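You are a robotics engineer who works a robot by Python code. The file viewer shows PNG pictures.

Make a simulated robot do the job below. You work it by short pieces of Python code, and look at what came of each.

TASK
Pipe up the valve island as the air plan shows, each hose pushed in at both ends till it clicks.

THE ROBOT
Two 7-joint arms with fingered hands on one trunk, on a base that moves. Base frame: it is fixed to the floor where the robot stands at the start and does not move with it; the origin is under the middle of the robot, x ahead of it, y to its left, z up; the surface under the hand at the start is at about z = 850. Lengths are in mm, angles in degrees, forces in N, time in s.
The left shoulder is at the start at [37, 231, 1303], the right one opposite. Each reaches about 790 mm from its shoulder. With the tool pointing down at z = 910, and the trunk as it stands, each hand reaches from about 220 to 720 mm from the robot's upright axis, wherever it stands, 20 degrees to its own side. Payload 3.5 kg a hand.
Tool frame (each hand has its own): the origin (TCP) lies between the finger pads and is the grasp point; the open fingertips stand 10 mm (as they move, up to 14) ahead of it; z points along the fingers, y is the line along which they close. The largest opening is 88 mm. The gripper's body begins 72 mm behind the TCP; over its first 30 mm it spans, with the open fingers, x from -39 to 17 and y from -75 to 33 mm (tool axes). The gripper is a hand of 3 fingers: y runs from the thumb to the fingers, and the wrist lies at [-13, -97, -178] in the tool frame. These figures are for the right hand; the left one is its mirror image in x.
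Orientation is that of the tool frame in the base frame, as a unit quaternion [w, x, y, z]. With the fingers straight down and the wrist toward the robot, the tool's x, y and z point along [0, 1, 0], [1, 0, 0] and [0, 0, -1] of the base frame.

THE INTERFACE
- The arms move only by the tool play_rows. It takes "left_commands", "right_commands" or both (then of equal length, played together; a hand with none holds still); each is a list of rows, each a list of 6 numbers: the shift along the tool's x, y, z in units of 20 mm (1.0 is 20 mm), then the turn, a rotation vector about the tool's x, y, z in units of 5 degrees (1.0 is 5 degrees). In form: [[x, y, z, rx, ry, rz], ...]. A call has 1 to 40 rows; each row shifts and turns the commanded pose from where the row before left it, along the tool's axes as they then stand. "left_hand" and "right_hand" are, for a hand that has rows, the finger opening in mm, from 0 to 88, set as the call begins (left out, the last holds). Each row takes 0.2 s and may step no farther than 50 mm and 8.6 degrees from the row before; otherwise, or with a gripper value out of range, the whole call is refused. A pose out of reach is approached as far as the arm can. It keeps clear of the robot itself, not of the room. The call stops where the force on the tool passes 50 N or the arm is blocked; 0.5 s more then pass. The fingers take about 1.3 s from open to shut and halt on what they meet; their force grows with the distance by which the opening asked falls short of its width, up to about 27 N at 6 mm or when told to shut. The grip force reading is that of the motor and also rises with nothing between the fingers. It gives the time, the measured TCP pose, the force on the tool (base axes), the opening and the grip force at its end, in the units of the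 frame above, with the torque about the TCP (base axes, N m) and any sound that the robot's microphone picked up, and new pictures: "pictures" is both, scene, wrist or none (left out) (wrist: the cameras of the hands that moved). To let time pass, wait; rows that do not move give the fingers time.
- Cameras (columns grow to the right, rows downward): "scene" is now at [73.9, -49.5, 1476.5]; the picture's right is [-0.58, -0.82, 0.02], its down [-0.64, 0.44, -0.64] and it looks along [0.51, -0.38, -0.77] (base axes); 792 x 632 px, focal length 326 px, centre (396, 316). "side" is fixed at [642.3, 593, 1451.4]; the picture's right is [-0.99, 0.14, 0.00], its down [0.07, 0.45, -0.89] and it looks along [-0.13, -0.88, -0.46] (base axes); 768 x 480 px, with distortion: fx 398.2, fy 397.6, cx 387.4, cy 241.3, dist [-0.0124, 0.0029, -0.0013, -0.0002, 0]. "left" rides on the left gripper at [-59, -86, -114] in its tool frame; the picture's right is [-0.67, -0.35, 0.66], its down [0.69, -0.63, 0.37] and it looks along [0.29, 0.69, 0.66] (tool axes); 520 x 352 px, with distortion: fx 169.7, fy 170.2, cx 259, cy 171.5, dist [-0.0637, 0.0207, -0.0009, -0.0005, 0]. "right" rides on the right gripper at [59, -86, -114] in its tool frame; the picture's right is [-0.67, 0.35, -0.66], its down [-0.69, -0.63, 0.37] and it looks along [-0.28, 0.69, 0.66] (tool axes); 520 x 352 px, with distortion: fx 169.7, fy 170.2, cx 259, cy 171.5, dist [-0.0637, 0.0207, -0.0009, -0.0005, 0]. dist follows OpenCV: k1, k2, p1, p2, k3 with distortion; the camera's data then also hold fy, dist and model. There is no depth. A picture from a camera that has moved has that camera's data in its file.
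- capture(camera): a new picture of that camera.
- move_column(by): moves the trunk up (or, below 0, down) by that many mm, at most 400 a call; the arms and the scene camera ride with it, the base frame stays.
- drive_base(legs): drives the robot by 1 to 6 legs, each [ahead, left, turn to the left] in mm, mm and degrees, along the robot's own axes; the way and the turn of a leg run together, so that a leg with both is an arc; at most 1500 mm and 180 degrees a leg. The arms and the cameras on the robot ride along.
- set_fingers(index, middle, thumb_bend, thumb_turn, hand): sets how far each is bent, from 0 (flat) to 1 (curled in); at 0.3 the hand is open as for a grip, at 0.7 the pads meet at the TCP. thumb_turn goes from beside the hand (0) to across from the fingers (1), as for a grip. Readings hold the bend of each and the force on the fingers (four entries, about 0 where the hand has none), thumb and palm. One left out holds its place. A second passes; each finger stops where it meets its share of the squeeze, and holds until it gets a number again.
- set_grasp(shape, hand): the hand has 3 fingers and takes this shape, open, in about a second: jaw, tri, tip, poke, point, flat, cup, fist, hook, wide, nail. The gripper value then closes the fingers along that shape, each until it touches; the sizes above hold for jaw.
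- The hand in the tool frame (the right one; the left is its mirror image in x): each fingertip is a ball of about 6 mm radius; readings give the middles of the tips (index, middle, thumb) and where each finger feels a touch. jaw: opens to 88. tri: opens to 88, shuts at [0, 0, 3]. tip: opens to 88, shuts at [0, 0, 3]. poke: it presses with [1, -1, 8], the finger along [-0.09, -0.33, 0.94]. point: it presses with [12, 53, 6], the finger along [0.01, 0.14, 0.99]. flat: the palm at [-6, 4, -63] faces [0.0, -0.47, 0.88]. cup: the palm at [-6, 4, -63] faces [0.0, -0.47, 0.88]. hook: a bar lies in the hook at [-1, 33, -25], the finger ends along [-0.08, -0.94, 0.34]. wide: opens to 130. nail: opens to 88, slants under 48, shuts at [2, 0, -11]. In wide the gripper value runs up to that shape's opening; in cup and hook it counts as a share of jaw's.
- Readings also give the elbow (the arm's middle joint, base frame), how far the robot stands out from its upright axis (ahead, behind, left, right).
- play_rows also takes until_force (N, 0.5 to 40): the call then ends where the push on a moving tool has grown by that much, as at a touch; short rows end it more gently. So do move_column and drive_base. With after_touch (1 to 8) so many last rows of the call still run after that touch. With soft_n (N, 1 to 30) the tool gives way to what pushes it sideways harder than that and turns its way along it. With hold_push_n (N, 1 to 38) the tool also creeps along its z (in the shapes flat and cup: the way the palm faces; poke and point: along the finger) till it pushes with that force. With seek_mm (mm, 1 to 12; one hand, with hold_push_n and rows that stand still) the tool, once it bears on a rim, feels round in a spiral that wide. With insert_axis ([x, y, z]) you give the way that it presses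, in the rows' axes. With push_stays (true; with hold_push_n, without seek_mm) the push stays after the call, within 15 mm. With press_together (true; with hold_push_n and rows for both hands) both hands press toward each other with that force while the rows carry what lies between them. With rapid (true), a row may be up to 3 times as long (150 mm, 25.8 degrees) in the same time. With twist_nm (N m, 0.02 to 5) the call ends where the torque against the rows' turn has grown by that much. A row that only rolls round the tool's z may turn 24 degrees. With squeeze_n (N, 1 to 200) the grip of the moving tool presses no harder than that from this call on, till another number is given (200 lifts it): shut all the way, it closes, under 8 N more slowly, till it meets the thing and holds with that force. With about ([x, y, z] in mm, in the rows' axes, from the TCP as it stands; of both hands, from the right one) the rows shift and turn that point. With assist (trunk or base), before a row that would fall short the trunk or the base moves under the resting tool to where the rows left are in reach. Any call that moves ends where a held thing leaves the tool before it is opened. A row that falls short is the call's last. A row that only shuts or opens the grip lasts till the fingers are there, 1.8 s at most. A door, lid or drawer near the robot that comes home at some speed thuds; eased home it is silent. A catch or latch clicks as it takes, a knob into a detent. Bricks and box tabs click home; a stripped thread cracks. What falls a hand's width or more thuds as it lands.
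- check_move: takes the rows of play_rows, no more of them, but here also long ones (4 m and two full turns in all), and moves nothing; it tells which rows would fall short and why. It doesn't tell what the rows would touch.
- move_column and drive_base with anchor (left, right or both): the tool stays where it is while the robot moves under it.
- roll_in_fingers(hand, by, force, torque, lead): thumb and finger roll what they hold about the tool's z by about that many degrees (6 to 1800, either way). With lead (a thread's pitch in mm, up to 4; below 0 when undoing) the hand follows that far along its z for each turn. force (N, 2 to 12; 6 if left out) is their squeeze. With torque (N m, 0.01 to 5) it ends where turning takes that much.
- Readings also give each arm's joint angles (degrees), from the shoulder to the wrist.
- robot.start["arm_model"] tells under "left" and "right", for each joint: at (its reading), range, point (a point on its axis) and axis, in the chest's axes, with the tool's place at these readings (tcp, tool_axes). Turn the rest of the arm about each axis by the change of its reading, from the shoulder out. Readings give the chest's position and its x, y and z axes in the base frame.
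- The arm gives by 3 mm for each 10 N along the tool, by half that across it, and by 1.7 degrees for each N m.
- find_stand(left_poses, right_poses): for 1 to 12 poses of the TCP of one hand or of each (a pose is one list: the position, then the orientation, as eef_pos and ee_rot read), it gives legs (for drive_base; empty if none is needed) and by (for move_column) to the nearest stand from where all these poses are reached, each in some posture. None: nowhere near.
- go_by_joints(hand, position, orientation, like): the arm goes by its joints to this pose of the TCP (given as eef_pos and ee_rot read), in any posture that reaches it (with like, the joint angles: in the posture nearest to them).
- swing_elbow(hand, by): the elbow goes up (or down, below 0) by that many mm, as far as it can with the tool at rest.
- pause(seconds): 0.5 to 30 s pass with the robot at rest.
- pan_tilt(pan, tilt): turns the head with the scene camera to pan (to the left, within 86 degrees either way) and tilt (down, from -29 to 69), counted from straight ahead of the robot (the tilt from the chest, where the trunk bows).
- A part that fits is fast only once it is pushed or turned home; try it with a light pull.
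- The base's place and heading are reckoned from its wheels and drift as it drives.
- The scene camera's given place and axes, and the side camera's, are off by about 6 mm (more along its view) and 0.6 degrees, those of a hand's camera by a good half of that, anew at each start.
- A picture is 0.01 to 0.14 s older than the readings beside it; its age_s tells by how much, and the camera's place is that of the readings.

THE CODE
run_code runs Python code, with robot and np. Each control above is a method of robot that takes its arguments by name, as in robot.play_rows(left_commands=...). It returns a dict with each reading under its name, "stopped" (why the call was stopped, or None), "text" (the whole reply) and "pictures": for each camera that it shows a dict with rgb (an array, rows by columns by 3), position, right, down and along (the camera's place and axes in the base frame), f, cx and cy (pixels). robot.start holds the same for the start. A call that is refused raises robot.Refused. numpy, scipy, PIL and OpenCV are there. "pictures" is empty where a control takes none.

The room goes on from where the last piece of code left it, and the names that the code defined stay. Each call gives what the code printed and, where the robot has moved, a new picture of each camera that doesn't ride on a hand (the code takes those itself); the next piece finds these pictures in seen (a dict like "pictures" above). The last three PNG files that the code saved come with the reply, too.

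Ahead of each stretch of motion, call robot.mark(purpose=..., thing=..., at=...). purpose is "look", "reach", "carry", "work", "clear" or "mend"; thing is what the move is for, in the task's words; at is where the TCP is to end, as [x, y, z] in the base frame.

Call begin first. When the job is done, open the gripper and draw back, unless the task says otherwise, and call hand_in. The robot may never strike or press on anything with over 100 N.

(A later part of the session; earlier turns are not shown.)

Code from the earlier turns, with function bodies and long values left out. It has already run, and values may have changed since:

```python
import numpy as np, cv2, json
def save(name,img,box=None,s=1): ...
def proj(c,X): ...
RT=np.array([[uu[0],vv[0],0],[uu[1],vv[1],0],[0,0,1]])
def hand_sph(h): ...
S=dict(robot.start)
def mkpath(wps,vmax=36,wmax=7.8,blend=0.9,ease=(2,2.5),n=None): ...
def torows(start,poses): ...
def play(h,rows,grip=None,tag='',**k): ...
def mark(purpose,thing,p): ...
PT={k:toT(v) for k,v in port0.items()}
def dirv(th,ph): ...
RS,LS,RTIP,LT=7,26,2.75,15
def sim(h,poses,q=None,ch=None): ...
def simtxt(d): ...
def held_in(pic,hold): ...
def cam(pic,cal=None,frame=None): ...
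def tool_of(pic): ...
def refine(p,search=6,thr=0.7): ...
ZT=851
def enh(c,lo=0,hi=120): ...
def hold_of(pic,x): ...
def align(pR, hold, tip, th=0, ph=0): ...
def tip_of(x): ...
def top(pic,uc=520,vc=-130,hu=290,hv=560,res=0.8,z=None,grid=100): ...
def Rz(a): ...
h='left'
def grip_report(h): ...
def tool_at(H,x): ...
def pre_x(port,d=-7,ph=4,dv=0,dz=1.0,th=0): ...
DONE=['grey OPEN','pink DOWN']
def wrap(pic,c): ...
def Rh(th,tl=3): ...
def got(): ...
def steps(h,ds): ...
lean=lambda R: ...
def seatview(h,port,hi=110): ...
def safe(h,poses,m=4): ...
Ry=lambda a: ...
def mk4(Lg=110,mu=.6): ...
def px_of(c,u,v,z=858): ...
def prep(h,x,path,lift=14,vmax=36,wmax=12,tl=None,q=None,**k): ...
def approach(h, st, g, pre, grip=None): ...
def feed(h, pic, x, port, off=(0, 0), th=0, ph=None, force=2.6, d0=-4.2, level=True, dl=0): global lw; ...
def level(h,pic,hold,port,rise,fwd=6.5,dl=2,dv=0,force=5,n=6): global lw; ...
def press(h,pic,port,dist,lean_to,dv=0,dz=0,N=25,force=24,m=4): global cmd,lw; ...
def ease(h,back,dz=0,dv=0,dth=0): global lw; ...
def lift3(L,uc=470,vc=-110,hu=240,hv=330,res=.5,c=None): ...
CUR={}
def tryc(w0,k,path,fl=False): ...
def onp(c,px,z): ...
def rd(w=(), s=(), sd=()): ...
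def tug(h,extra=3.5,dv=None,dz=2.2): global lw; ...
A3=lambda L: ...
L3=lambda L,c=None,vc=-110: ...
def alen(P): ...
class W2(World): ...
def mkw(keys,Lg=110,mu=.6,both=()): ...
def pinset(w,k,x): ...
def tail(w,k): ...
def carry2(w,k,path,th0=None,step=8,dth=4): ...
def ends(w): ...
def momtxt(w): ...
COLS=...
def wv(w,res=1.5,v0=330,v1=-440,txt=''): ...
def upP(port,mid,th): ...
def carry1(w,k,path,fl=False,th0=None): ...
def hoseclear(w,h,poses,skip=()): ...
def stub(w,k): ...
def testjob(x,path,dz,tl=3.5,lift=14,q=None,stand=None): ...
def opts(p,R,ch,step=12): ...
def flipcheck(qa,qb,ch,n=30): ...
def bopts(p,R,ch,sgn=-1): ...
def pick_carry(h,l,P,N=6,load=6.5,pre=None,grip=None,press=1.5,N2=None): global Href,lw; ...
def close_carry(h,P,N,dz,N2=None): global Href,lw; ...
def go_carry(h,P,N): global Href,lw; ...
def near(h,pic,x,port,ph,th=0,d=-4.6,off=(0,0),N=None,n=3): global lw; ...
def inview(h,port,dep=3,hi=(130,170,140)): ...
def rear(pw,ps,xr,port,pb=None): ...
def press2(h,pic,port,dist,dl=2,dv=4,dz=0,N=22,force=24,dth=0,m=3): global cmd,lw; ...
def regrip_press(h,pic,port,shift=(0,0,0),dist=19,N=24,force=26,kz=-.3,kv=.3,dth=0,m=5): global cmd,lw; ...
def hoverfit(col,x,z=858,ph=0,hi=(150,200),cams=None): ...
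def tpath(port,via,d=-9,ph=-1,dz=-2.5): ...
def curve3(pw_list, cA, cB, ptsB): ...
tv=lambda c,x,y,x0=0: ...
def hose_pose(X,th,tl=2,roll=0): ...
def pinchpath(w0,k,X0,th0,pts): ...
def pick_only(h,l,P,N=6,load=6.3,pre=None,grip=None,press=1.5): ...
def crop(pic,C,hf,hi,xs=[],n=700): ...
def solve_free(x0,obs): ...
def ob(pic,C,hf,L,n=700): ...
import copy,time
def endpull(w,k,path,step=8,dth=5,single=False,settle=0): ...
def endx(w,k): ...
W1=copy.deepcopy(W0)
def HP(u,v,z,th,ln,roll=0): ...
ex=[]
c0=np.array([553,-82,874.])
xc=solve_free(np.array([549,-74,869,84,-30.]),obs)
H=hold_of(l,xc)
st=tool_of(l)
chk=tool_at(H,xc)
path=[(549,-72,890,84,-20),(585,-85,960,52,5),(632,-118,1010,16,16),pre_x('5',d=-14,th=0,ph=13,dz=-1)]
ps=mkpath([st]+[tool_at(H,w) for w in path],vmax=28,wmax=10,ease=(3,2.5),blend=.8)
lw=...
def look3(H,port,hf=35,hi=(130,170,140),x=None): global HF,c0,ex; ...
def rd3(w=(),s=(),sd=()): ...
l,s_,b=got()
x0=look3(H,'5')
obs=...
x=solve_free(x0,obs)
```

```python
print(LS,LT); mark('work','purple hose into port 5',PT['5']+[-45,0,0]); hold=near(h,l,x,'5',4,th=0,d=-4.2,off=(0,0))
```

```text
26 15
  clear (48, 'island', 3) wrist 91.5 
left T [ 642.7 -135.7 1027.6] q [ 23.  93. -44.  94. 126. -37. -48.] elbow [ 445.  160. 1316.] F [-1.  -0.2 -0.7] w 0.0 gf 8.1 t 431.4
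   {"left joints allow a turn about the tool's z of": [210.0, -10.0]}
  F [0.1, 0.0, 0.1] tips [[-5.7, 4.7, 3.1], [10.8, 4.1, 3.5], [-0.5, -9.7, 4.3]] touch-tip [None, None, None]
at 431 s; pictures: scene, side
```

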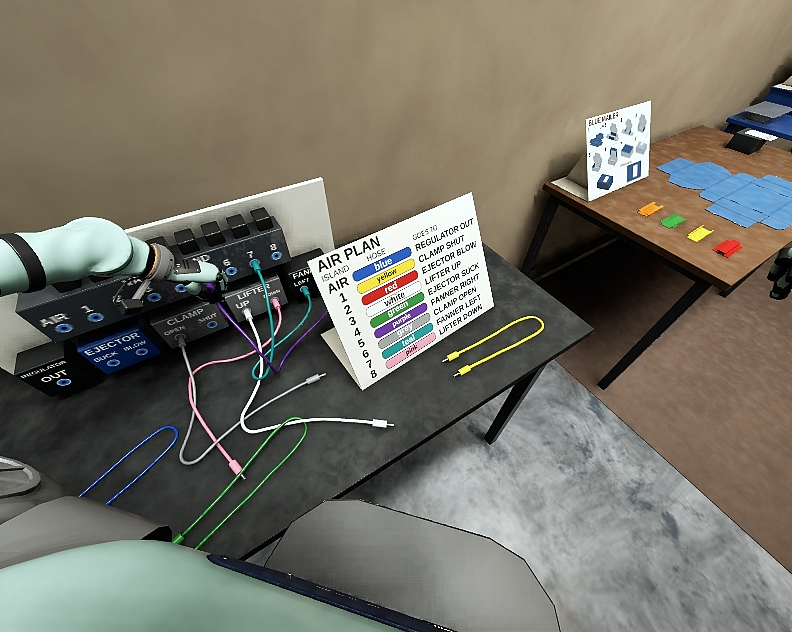

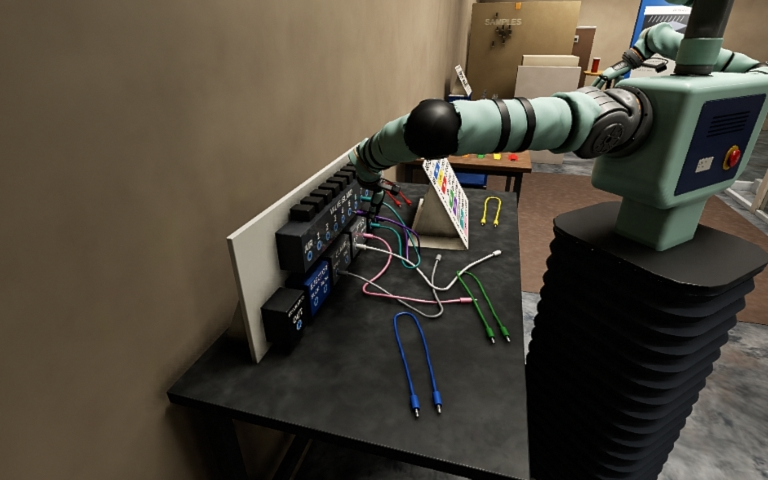

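```python
l,s_,b=got(); x0=look3(hold,'5',hf=26,hi=(190,170,170))
```

```text
nominal [ 675.7 -131.9 1027.1    0.1    4.2] tip [-4.3 -0.8  1.1]
at 431 s; pictures: a.png
```

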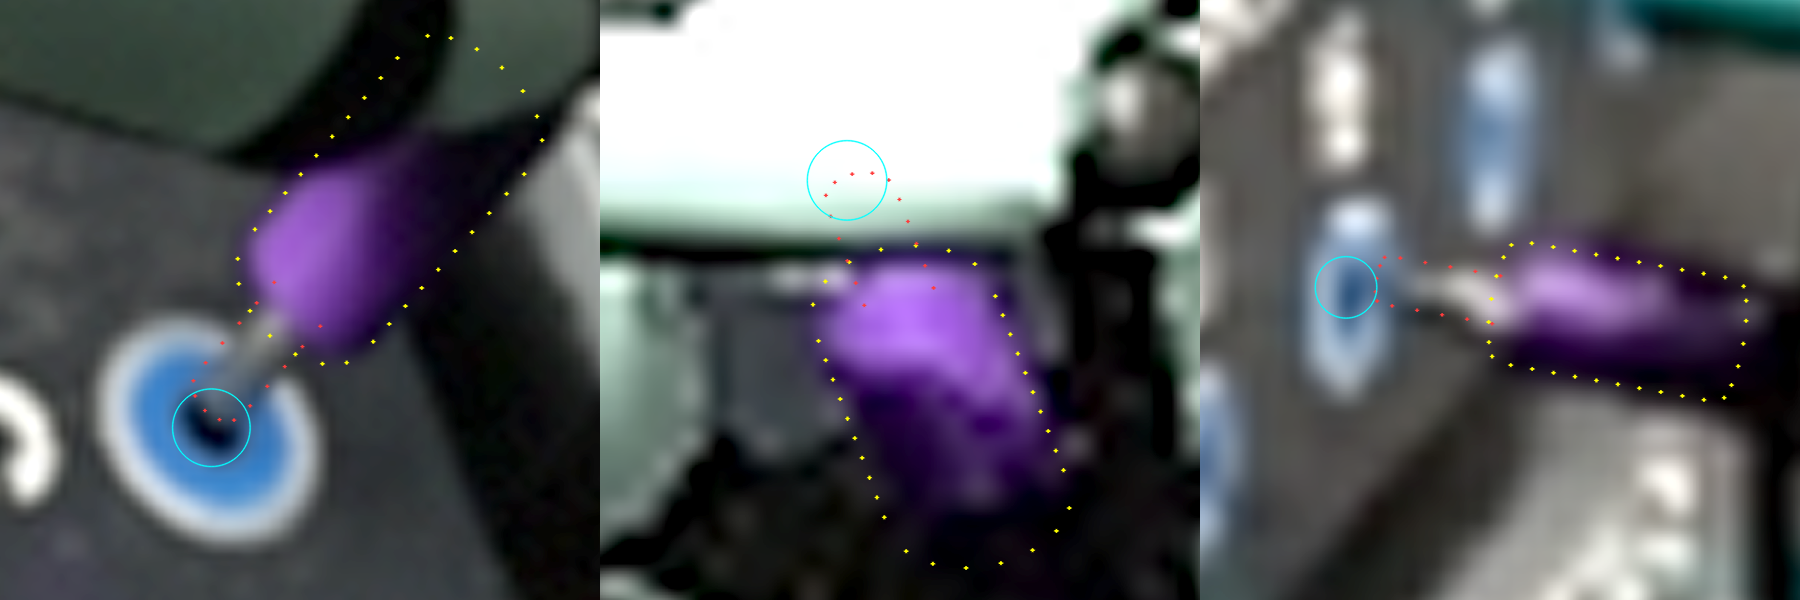

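```python
obs=rd3(w=[('ln',228,385,.5),('pt',285,318,13,.7),('ln',400,210,.7)],s=[('ln',905,320,.8),('ln',960,480,1)],sd=[('ln',1420,288,.7),('pt',1505,305,13,1),('ln',1600,315,.7),('ln',1720,335,.9)])
x=solve_free(x0,obs); x=(x+x0)/2; print((tip_of(x)-PT['5']).round(1))
def feed2(h,pic,x,port,off=(0,0),th=0,ph=None,force=4,depth=7,d0=-3.6):
    # hose pinch: align, creep over the rim, come level and go on to 'depth' past the port plane
    global lw
    hold=hold_of(pic,x); st=tool_of(pic); ph=x[4] if ph is None else ph; dd=(tip_of(x)-PT[port])[0]
    ds=([(dd+d0)/2] if dd<d0-3 else [])+[d0]+list(np.arange(d0+1.2,.5,1.2)); ds+=list(np.linspace(ds[-1],depth,int(np.ceil((depth-ds[-1])/2.2))+1)[1:])
    poses=[align(st,hold,PT[port]+[d,off[0],off[1]],th,ph*np.clip(1-(d+.3)/5,0,1)) for d in ds]
    if not safe(h,poses): return hold,None
    r=play(h,torows(st,poses),until_force=force,pictures='wrist'); lw=wrap(r['pictures'][h],h); refine(lw); d=tip_of(held_in(lw,hold))-PT[port]; print('  tip at',d.round(1),r.get('heard'),'F',(np.array(S[h+'_ft_force'])@RT).round(1),'rows',np.round(ds,1).tolist()); grip_report(h); return hold,d
hold,d=feed2(h,l,x,'5',ph=3,force=4)
```

```text
x [ 677.6 -131.1 1027.5   -0.8    3.7] sd [0.8 0.4 0.5 1.9 2.1] res [ 0.1  1.2 -0.9 -1.5  0.7  0.4 -0.3 -1.6 -0.7  0.5  0.5]
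[-3.4 -0.6  1.2]
  clear (35, 'island', 3) wrist 84.2 
left T [ 650.8 -138.  1031.5] q [ 25.  90. -43.  88. 133. -46. -49.] elbow [ 449.  151. 1307.] F [-2.  -0.1 -0.5] w 0.0 gf 7.9 t 433.3
   {"left joints allow a turn about the tool's z of": [210.0, -20.0]}
  tip at [ 5.7 -1.5 -0.1] None F [-2.  -0.1 -0.5] rows [-3.6, -2.4, -1.2, -0.0, 1.7, 3.5, 5.2, 7.0]
  F [0.0, 0.0, 0.1] tips [[-5.7, 4.7, 3.1], [10.4, 3.2, 4.0], [-0.5, -9.7, 4.3]] touch-tip [None, None, None]
at 433 s; pictures: scene, side
```

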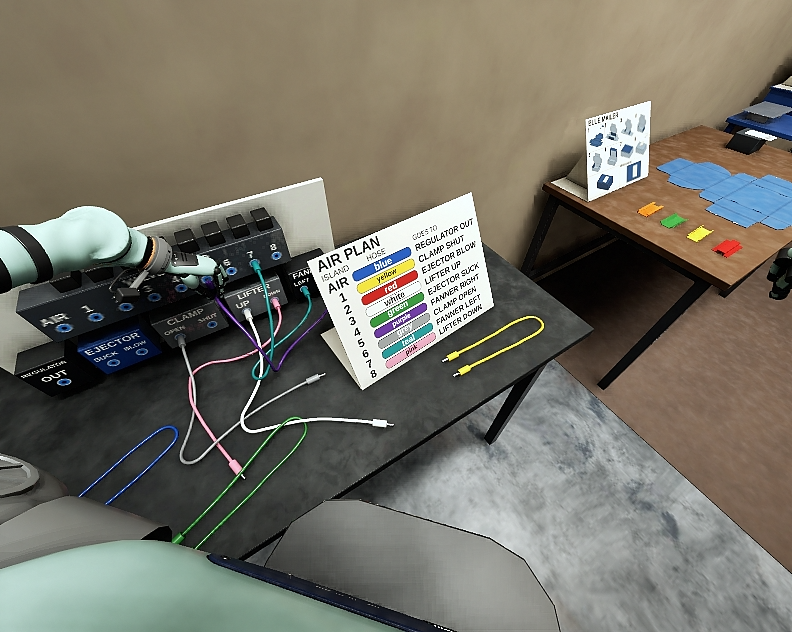

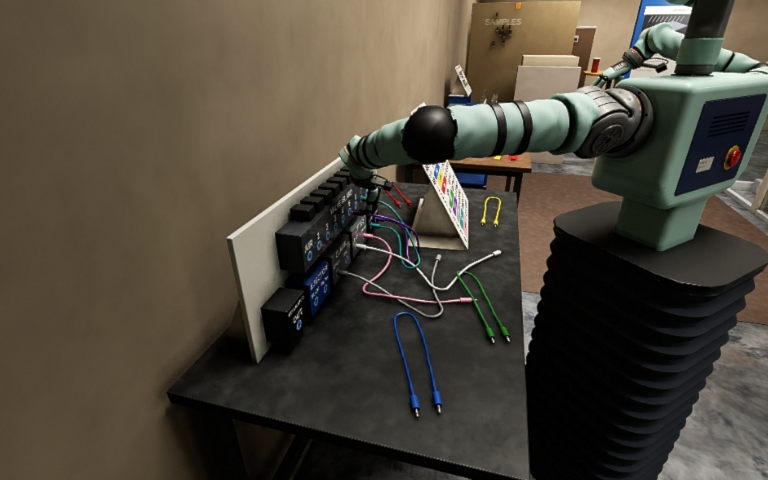

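```python
l,s_,b=got(); x0=look3(hold,'5',hf=30,hi=(190,170,170))
```

```text
nominal [ 685.7 -132.4 1028.    -0.4   -0.1] tip [ 5.7 -1.5 -0.1]
at 433 s; pictures: a.png
```

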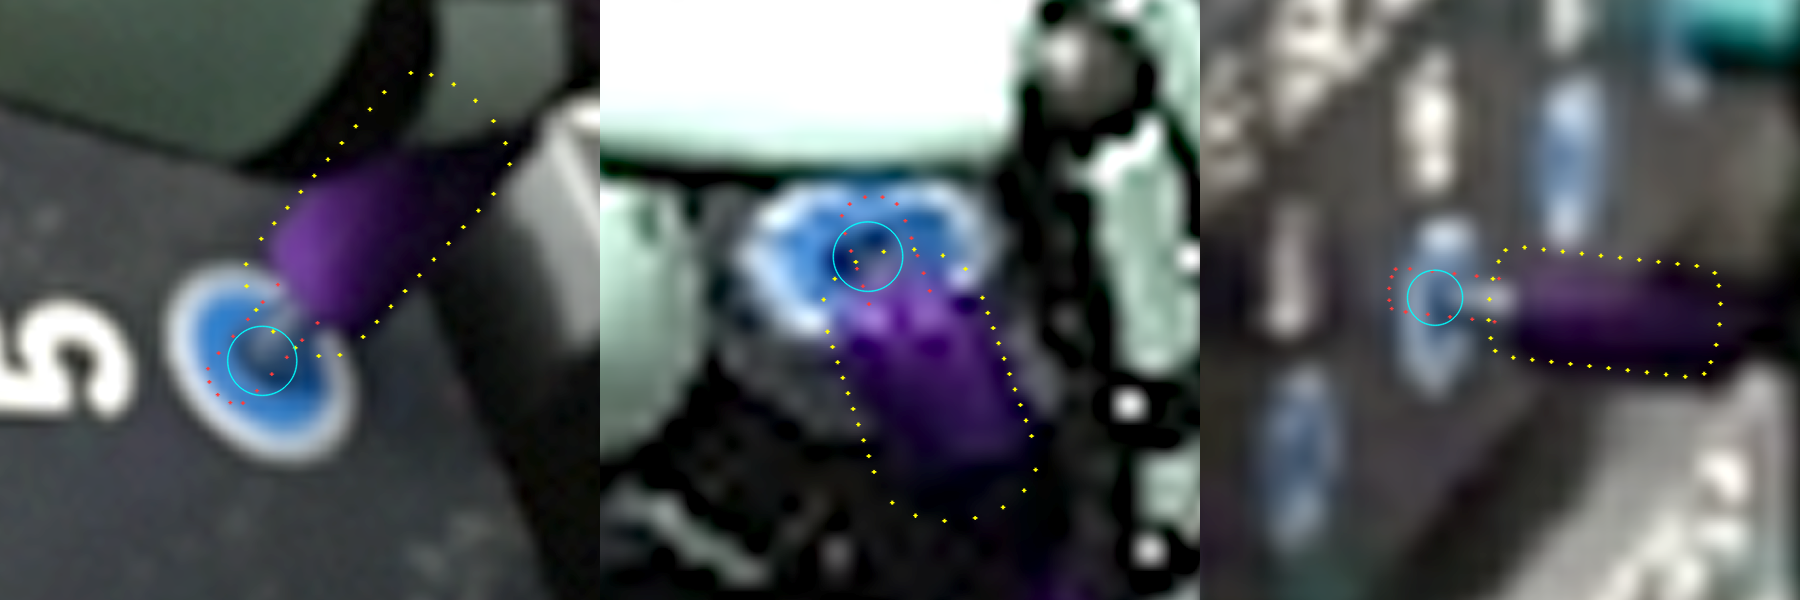

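```python
press2(h,l,'5',16,dl=.5,dv=3.5,dz=-1.2,N=22,force=23,dth=0)
```

```text
lean + 0.5 wrist 76.7 (22, 'island', 3)
left T [ 662.1 -132.1 1031.5] q [ 26.  88. -43.  84. 134. -49. -51.] elbow [ 451.  148. 1300.] F [-15.6  -1.6   0.3] w 0.0 gf 22.0 t 435.0
   {'left_touch': [None, [11.4, 2.0, 3.6], None], "left joints allow a turn about the tool's z of": [200.0, -20.0]}
  F [0.0, 3.4, 0.1] tips [[-7.3, 4.5, 3.7], [7.2, 1.3, 3.2], [-1.6, -9.2, 5.1]] touch-tip [None, [4.2, 0.7, 0.4], None]
heard None F [-15.6  -1.6   0.3] M [-32.  73.  20.] moved [9.6 5.  1.3]
at 435 s; pictures: scene, side
```

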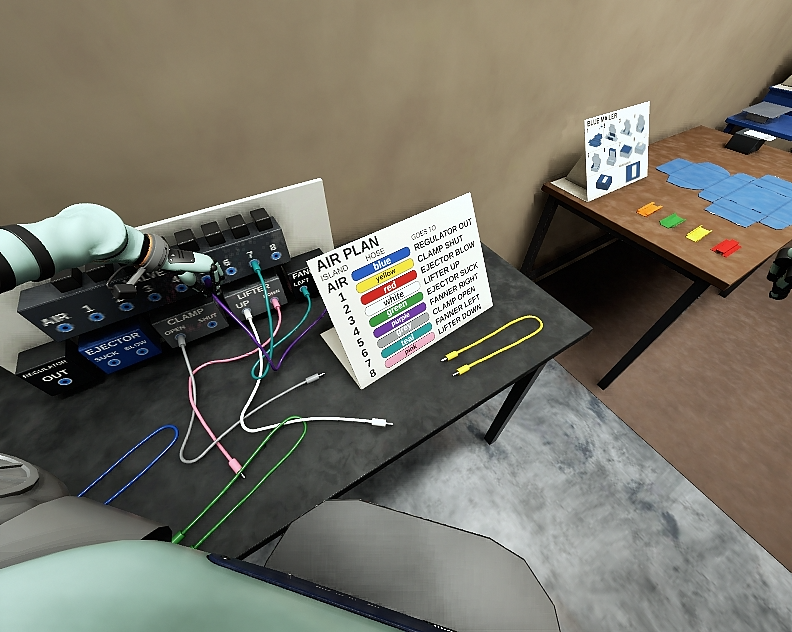

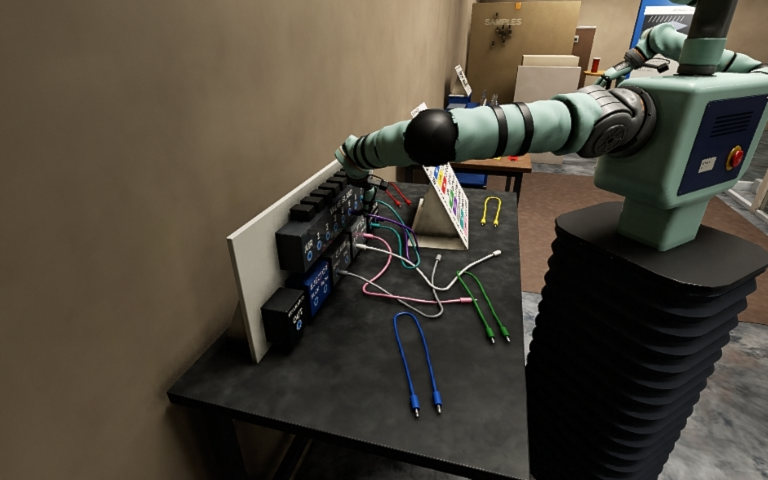

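```python
l,s_,b=got(); xr=inview(h,'5',15)
```

```text
level plug in tool [30.3 -3.6  7.9] lean 8.5 F [-15.6  -1.6   0.3]
at 435 s; pictures: a.png
```

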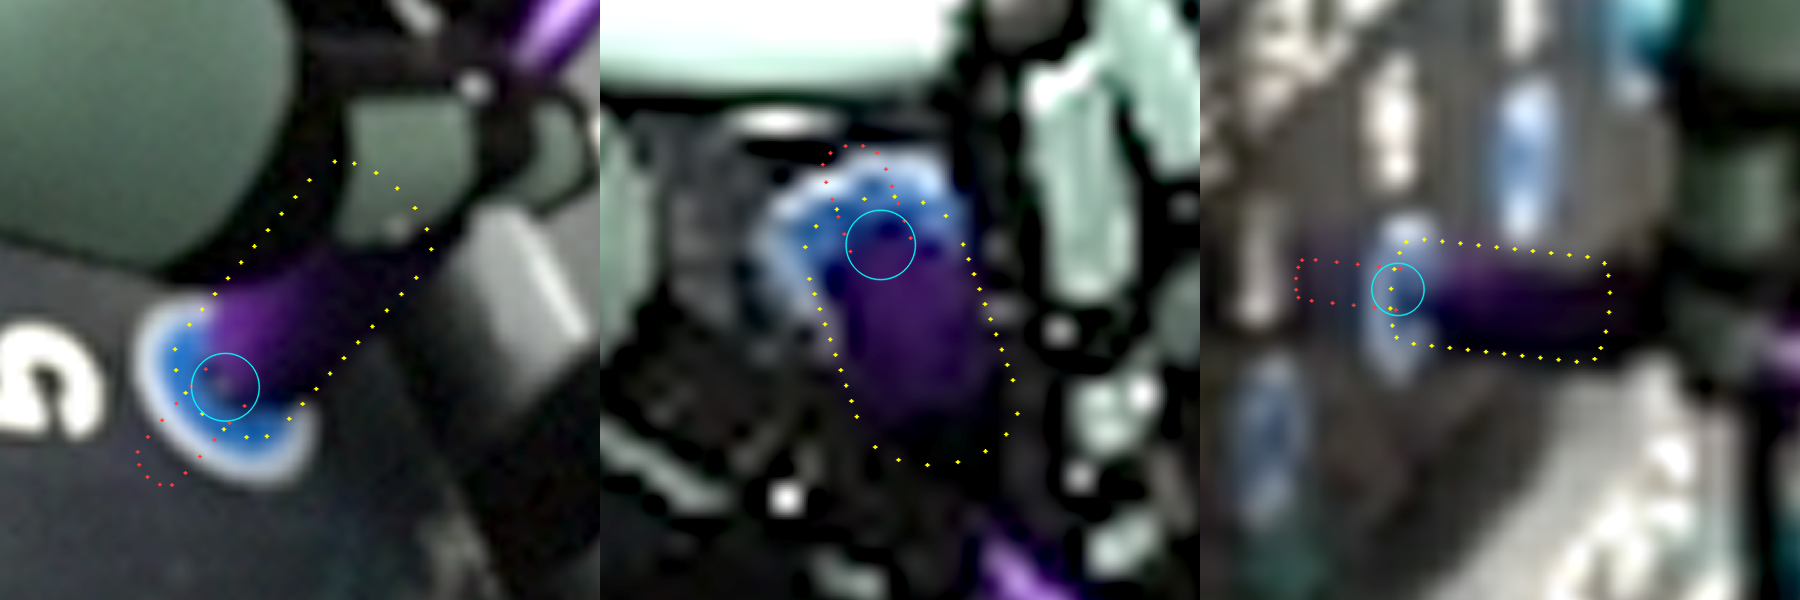

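```python
r=play(h,steps(h,[(3,.2,0),(3,.2,0),(2.5,0,0)]),until_force=11,squeeze_n=27,grip=0,pictures='wrist'); lw=wrap(r['pictures'][h],h); grip_report(h)
print('heard',r.get('heard'),'F',(np.array(S[h+'_ft_force'])@RT).round(1),'M',(np.array(S[h+'_moment'])@RT*1000).round())
```

```text
left T [ 665.6 -133.8 1029.9] q [ 26.  87. -42.  83. 135. -50. -51.] elbow [ 454.  149. 1296.] F [-9.1 -2.2  1.8] w 0.0 gf 26.7 t 436.3
  STOPPED stopped in row 3 (left hand): the force on the tool changed by as much as was asked; the commanded pose now lies on the row's line, as far along as the tool got
   {'left_touch': [None, [12.6, 2.0, 4.1], None], "left joints allow a turn about the tool's z of": [200.0, -20.0], 'heard': 'snap', 'stopped in row 3 (left hand)': "the force on the tool changed by as much as was asked; the commanded pose now lies on the row's line, as far along as the tool got"}
  F [0.0, 1.3, 0.1] tips [[-5.8, 5.3, 3.8], [9.0, 2.1, 3.3], [-1.2, -9.9, 4.1]] touch-tip [None, [3.6, -0.1, 0.8], None]
heard snap F [-9.1 -2.2  1.8] M [-12.  27. -40.]
at 436 s; pictures: scene, side
```

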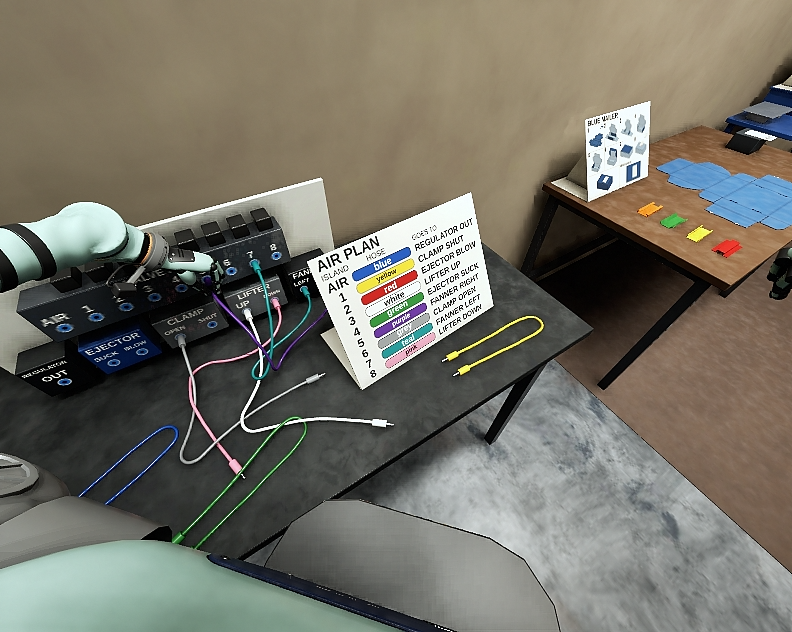

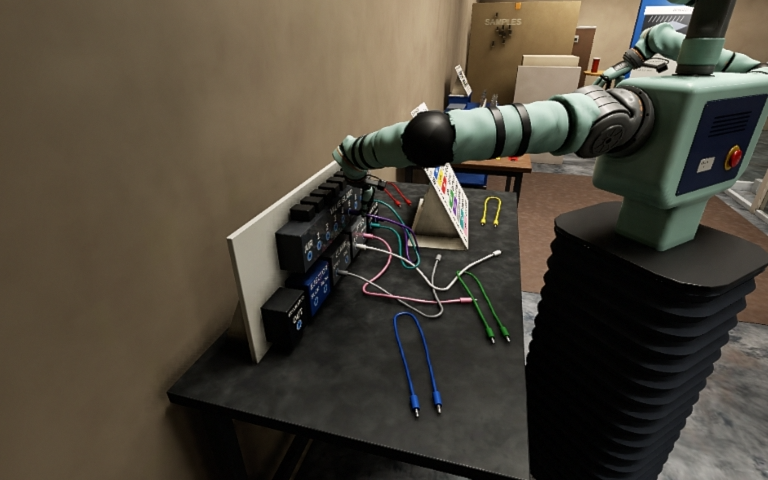

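```python
F=tug(h,extra=3.5,dv=-2.5,dz=.6); seatview(h,'5',170)
```

```text
left T [ 661.4 -134.3 1030.2] q [ 26.  88. -43.  86. 133. -48. -50.] elbow [ 452.  149. 1300.] F [ 1.7 -0.6  3.1] w 0.0 gf 26.8 t 437.2
   {'left_mean force': [0.2, -0.72, 2.6], 'right_mean force': [-0.37, -0.15, 0.29], "left joints allow a turn about the tool's z of": [200.0, -20.0]}
  pull [ 0.5 -0.6  2.6] None
at 437 s; pictures: scene, side, b.png
```

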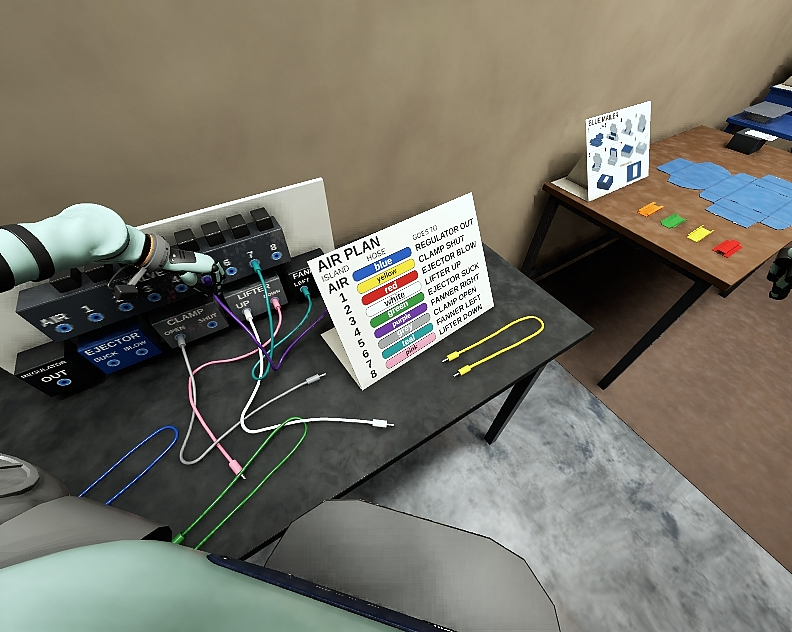

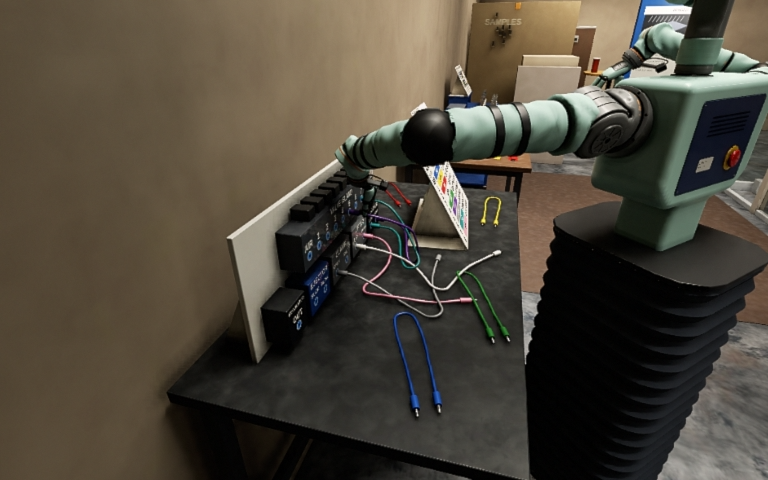

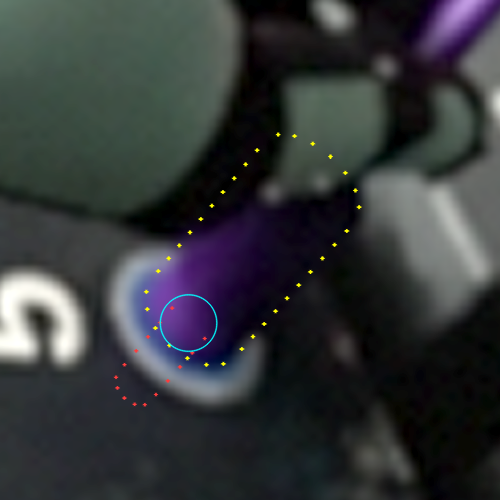

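```python
r=play(h,steps(h,[(-2.2,-.4,.4),(-2.2,-.4,.4),(0,0,0),(0,0,0)]),pictures='wrist'); lw=wrap(r['pictures'][h],h); print((np.array(S[h+'_mean force'])@RT).round(1),r.get('heard')); seatview(h,'5',170)
```

```text
left T [ 660.5 -133.7 1030.9] q [ 25.  89. -43.  87. 132. -47. -50.] elbow [ 451.  150. 1305.] F [7.2 1.  2.9] w 0.0 gf 26.7 t 438.1
   {'left_mean force': [5.94, -2.5, 2.49], 'right_mean force': [-0.34, 0.23, 0.31], "left joints allow a turn about the tool's z of": [210.0, -20.0]}
[6.4 0.1 2.5] None
at 438 s; pictures: scene, side, b.png
```

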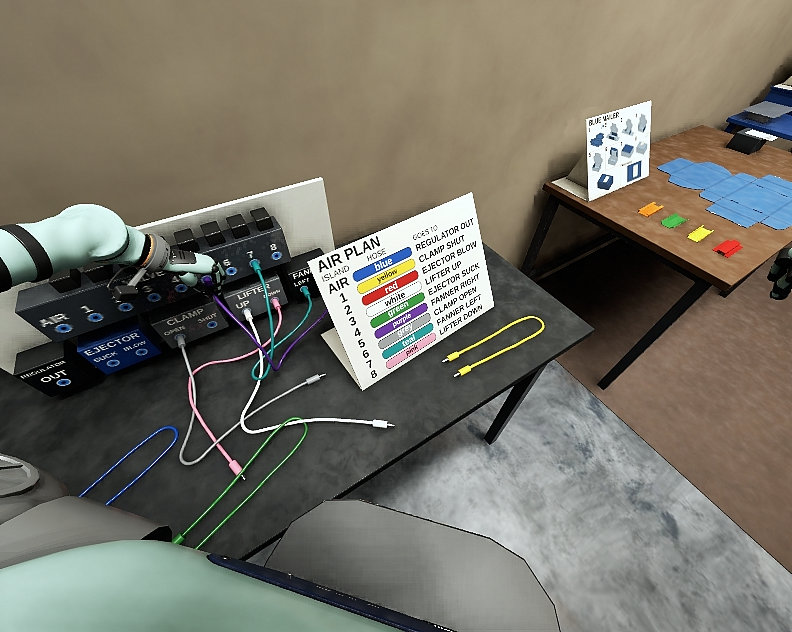

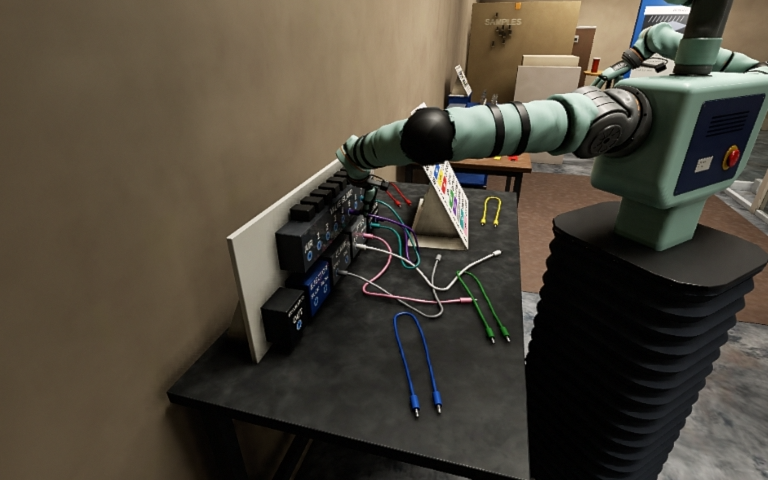

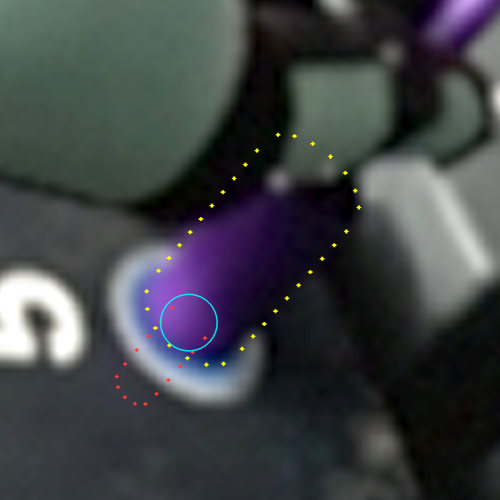

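```python
DONE.append('purple 5'); print(DONE)
l,s_,b=got()
W2_=carry2(copy.deepcopy(W1),'purple',[(660,-131,1030,10),(693,-131,1028,0)]); print(momtxt(W2_)); 
tp_=top(s_,480,-110,250,330,.6); tb_=top(b,480,-110,250,330,.6)
def ovw(im,w,pic,uc=480,vc=-110,hu=250,hv=330,res=.6):
    im=im.copy(); c=cam(pic)['position']
    for k,r in w.rods.items():
        X=r.X[:-1] if getattr(r,'stub',False) else r.X; Y=c+(X-c)*((ZT+5-c[2])/(X[:,2]-c[2]))[:,None]
        for y in Y: cv2.circle(im,(int((vc+hv-y[1])/res),int((uc+hu-y[0])/res)),3,COLS[k],-1); cv2.circle(im,(int((vc+hv-y[1])/res),int((uc+hu-y[0])/res)),4,(0,0,0),1)
    return im
save('a.png',ovw(tp_,W2_,s_)); save('b.png',ovw(tb_,W2_,b))
```

```text
['grey OPEN', 'pink DOWN', 'purple RIGHT', 'teal LEFT', 'white UP', 'teal 7', 'purple 5']
M max [2.0, 16.0, 8.0] end [2.0, 14.0, -8.0]
at 438 s; pictures: a.png, b.png
```

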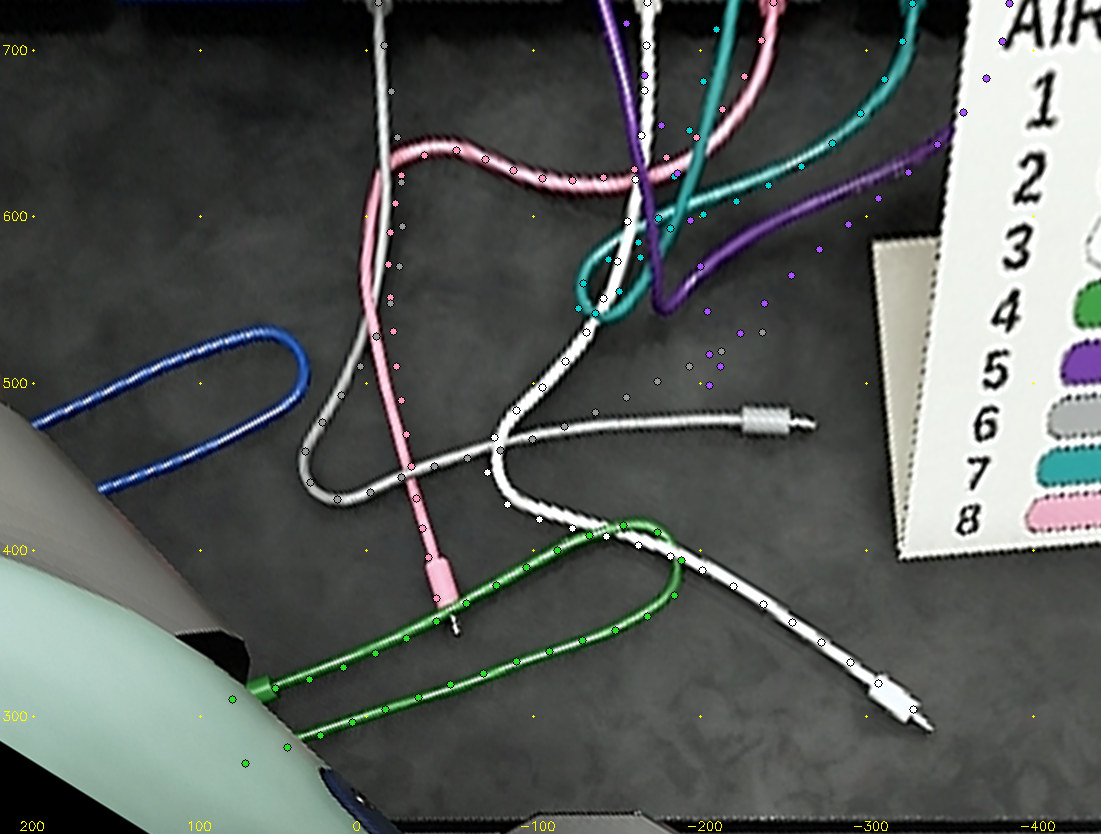

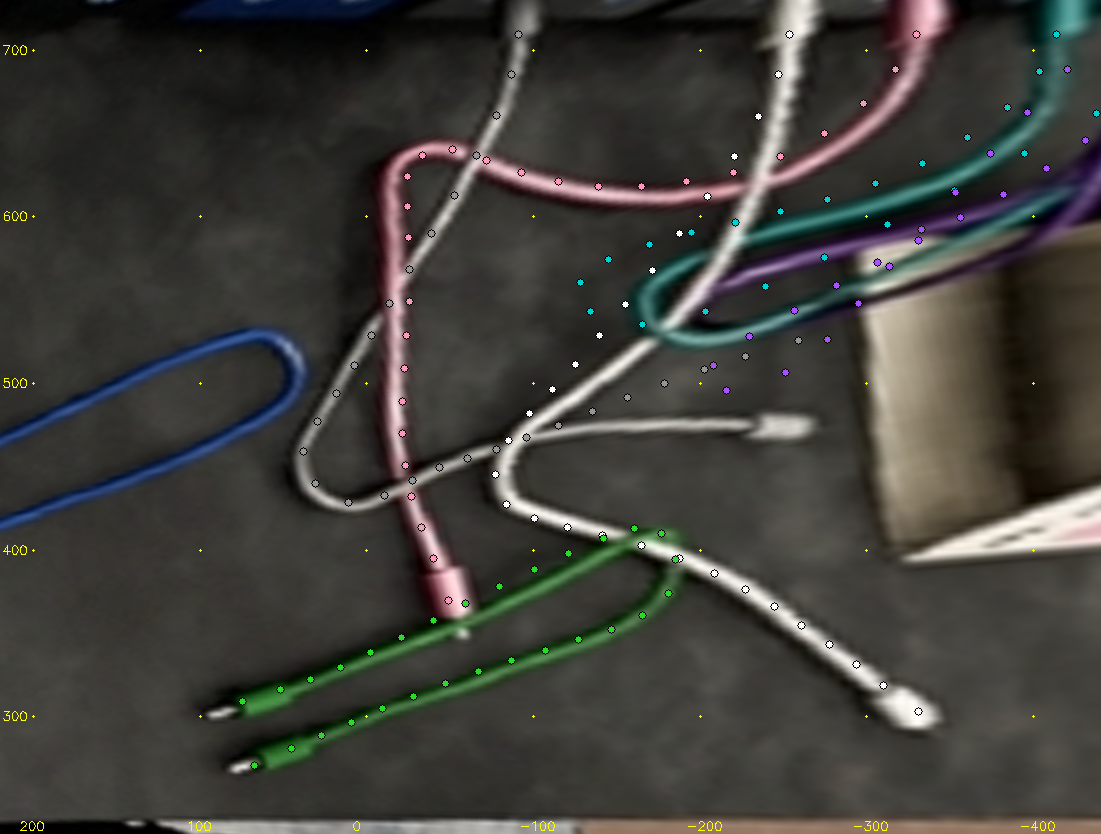

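```python
CUR['purple']=np.array([(707,-372.6,903),(680,-372,902),(650,-350,893),(622,-300,878),(597,-247,867),(573,-208,862),(550,-184,868),(533,-178,892),(538,-175,924),(560,-169,957),(594,-157,991),(632,-143,1016),(667,-133,1027),(707,-131,1028)],float); print(alen(CUR['purple']))
W0=mkw(['teal','pink','purple','grey','white','green'],both=('teal','purple')); W0.muh=.7; print(ends(W0))
ims=[wv(W0,1.6,200,-440,'now')]
opts_=dict(g1=[(470,-225,930,-80),(500,-190,1010,-50),(590,-181,1050,-15),(640,-181,1036,0),(693,-181,1028,0)],
 g2=[(450,-200,930,-85),(450,-150,1010,-55),(570,-165,1060,-15),(640,-181,1040,0),(693,-181,1028,0)])
res={}
for nm,pa in opts_.items():
    w=carry2(copy.deepcopy(W0),'grey',pa); res[nm]=w; print(nm,momtxt(w),ends(w)); ims.append(wv(w,1.6,200,-440,nm))
save('a.png',np.hstack(ims))
```

```text
545.9718827479744
{'pink': [383, -44, 859, -165], 'grey': [471, -240, 858, -95], 'white': [310, -316, 858, -129], 'green': [275, 61, 858, 111]}
g1 M max [2.0, 23.0, 8.0] end [0.0, 12.0, 6.0] {'pink': [391, -68, 859, 167], 'white': [312, -316, 858, -126], 'green': [276, 59, 858, 112]}
g2 M max [2.0, 31.0, 8.0] end [0.0, 11.0, 6.0] {'pink': [390, -69, 859, 169], 'white': [315, -314, 858, -125], 'green': [276, 59, 858, 112]}
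at 438 s; pictures: a.png
```

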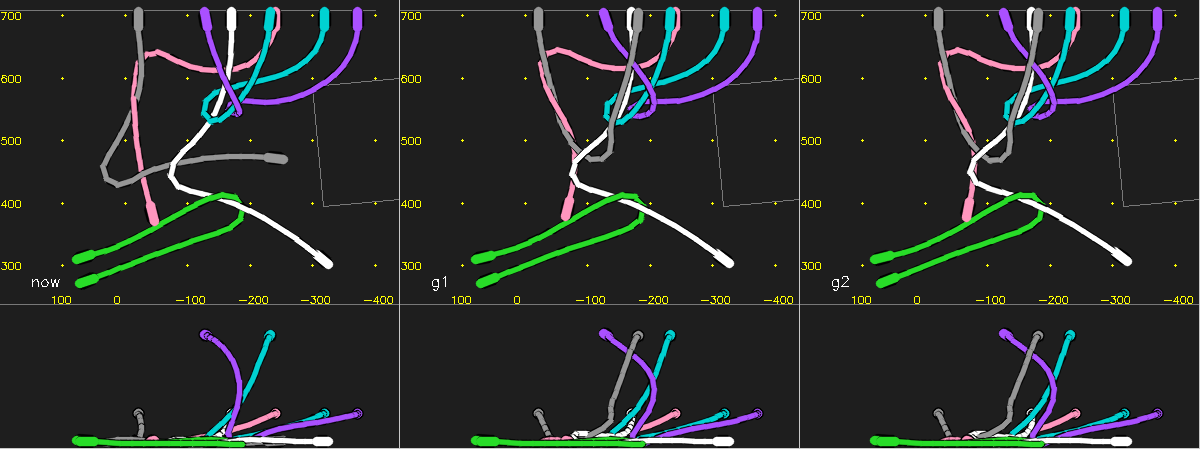

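```python
def ovp(pic,w,box,f,hi=150,keys=None):
    x0_,y0_,x1_,y1_=box; im=cv2.resize(enh(cam(pic),0,hi)['rgb'][y0_:y1_,x0_:x1_],None,fx=f,fy=f,interpolation=cv2.INTER_CUBIC)
    for k,r in w.rods.items():
        if keys and k not in keys: continue
        X=r.X[:-1] if getattr(r,'stub',False) else r.X
        for p in proj(cam(pic),X):
            q=(int((p[0]-x0_+.5)*f),int((p[1]-y0_+.5)*f))
            if abs(q[0])<5000 and abs(q[1])<5000: cv2.circle(im,q,3,COLS[k],-1); cv2.circle(im,q,4,(255,255,255),1)
    return im
save('a.png',np.hstack([ovp(s_,W0,(170,250,370,450),4,200,('purple','teal','white')),ovp(b,W0,(335,175,475,315),800/140,170,('purple','teal','white'))[:800]]))
save('b.png',ovp(l,W0,(200,0,520,260),3,130,('purple','teal','white')))
print(hand_sph(h).round().astype(int).tolist())
```

```text
[[13, -97, -178, 48], [13, -75, -149, 38], [13, -53, -120, 33], [11, -30, -88, 27], [8, -5, -65, 20], [3, 22, -50, 18], [3, 25, -27, 15], [3, -38, -60, 17], [0, -28, -30, 11], [-62, -93, -121, 25], [-30, -80, -125, 13]]
at 438 s; pictures: a.png, b.png
```

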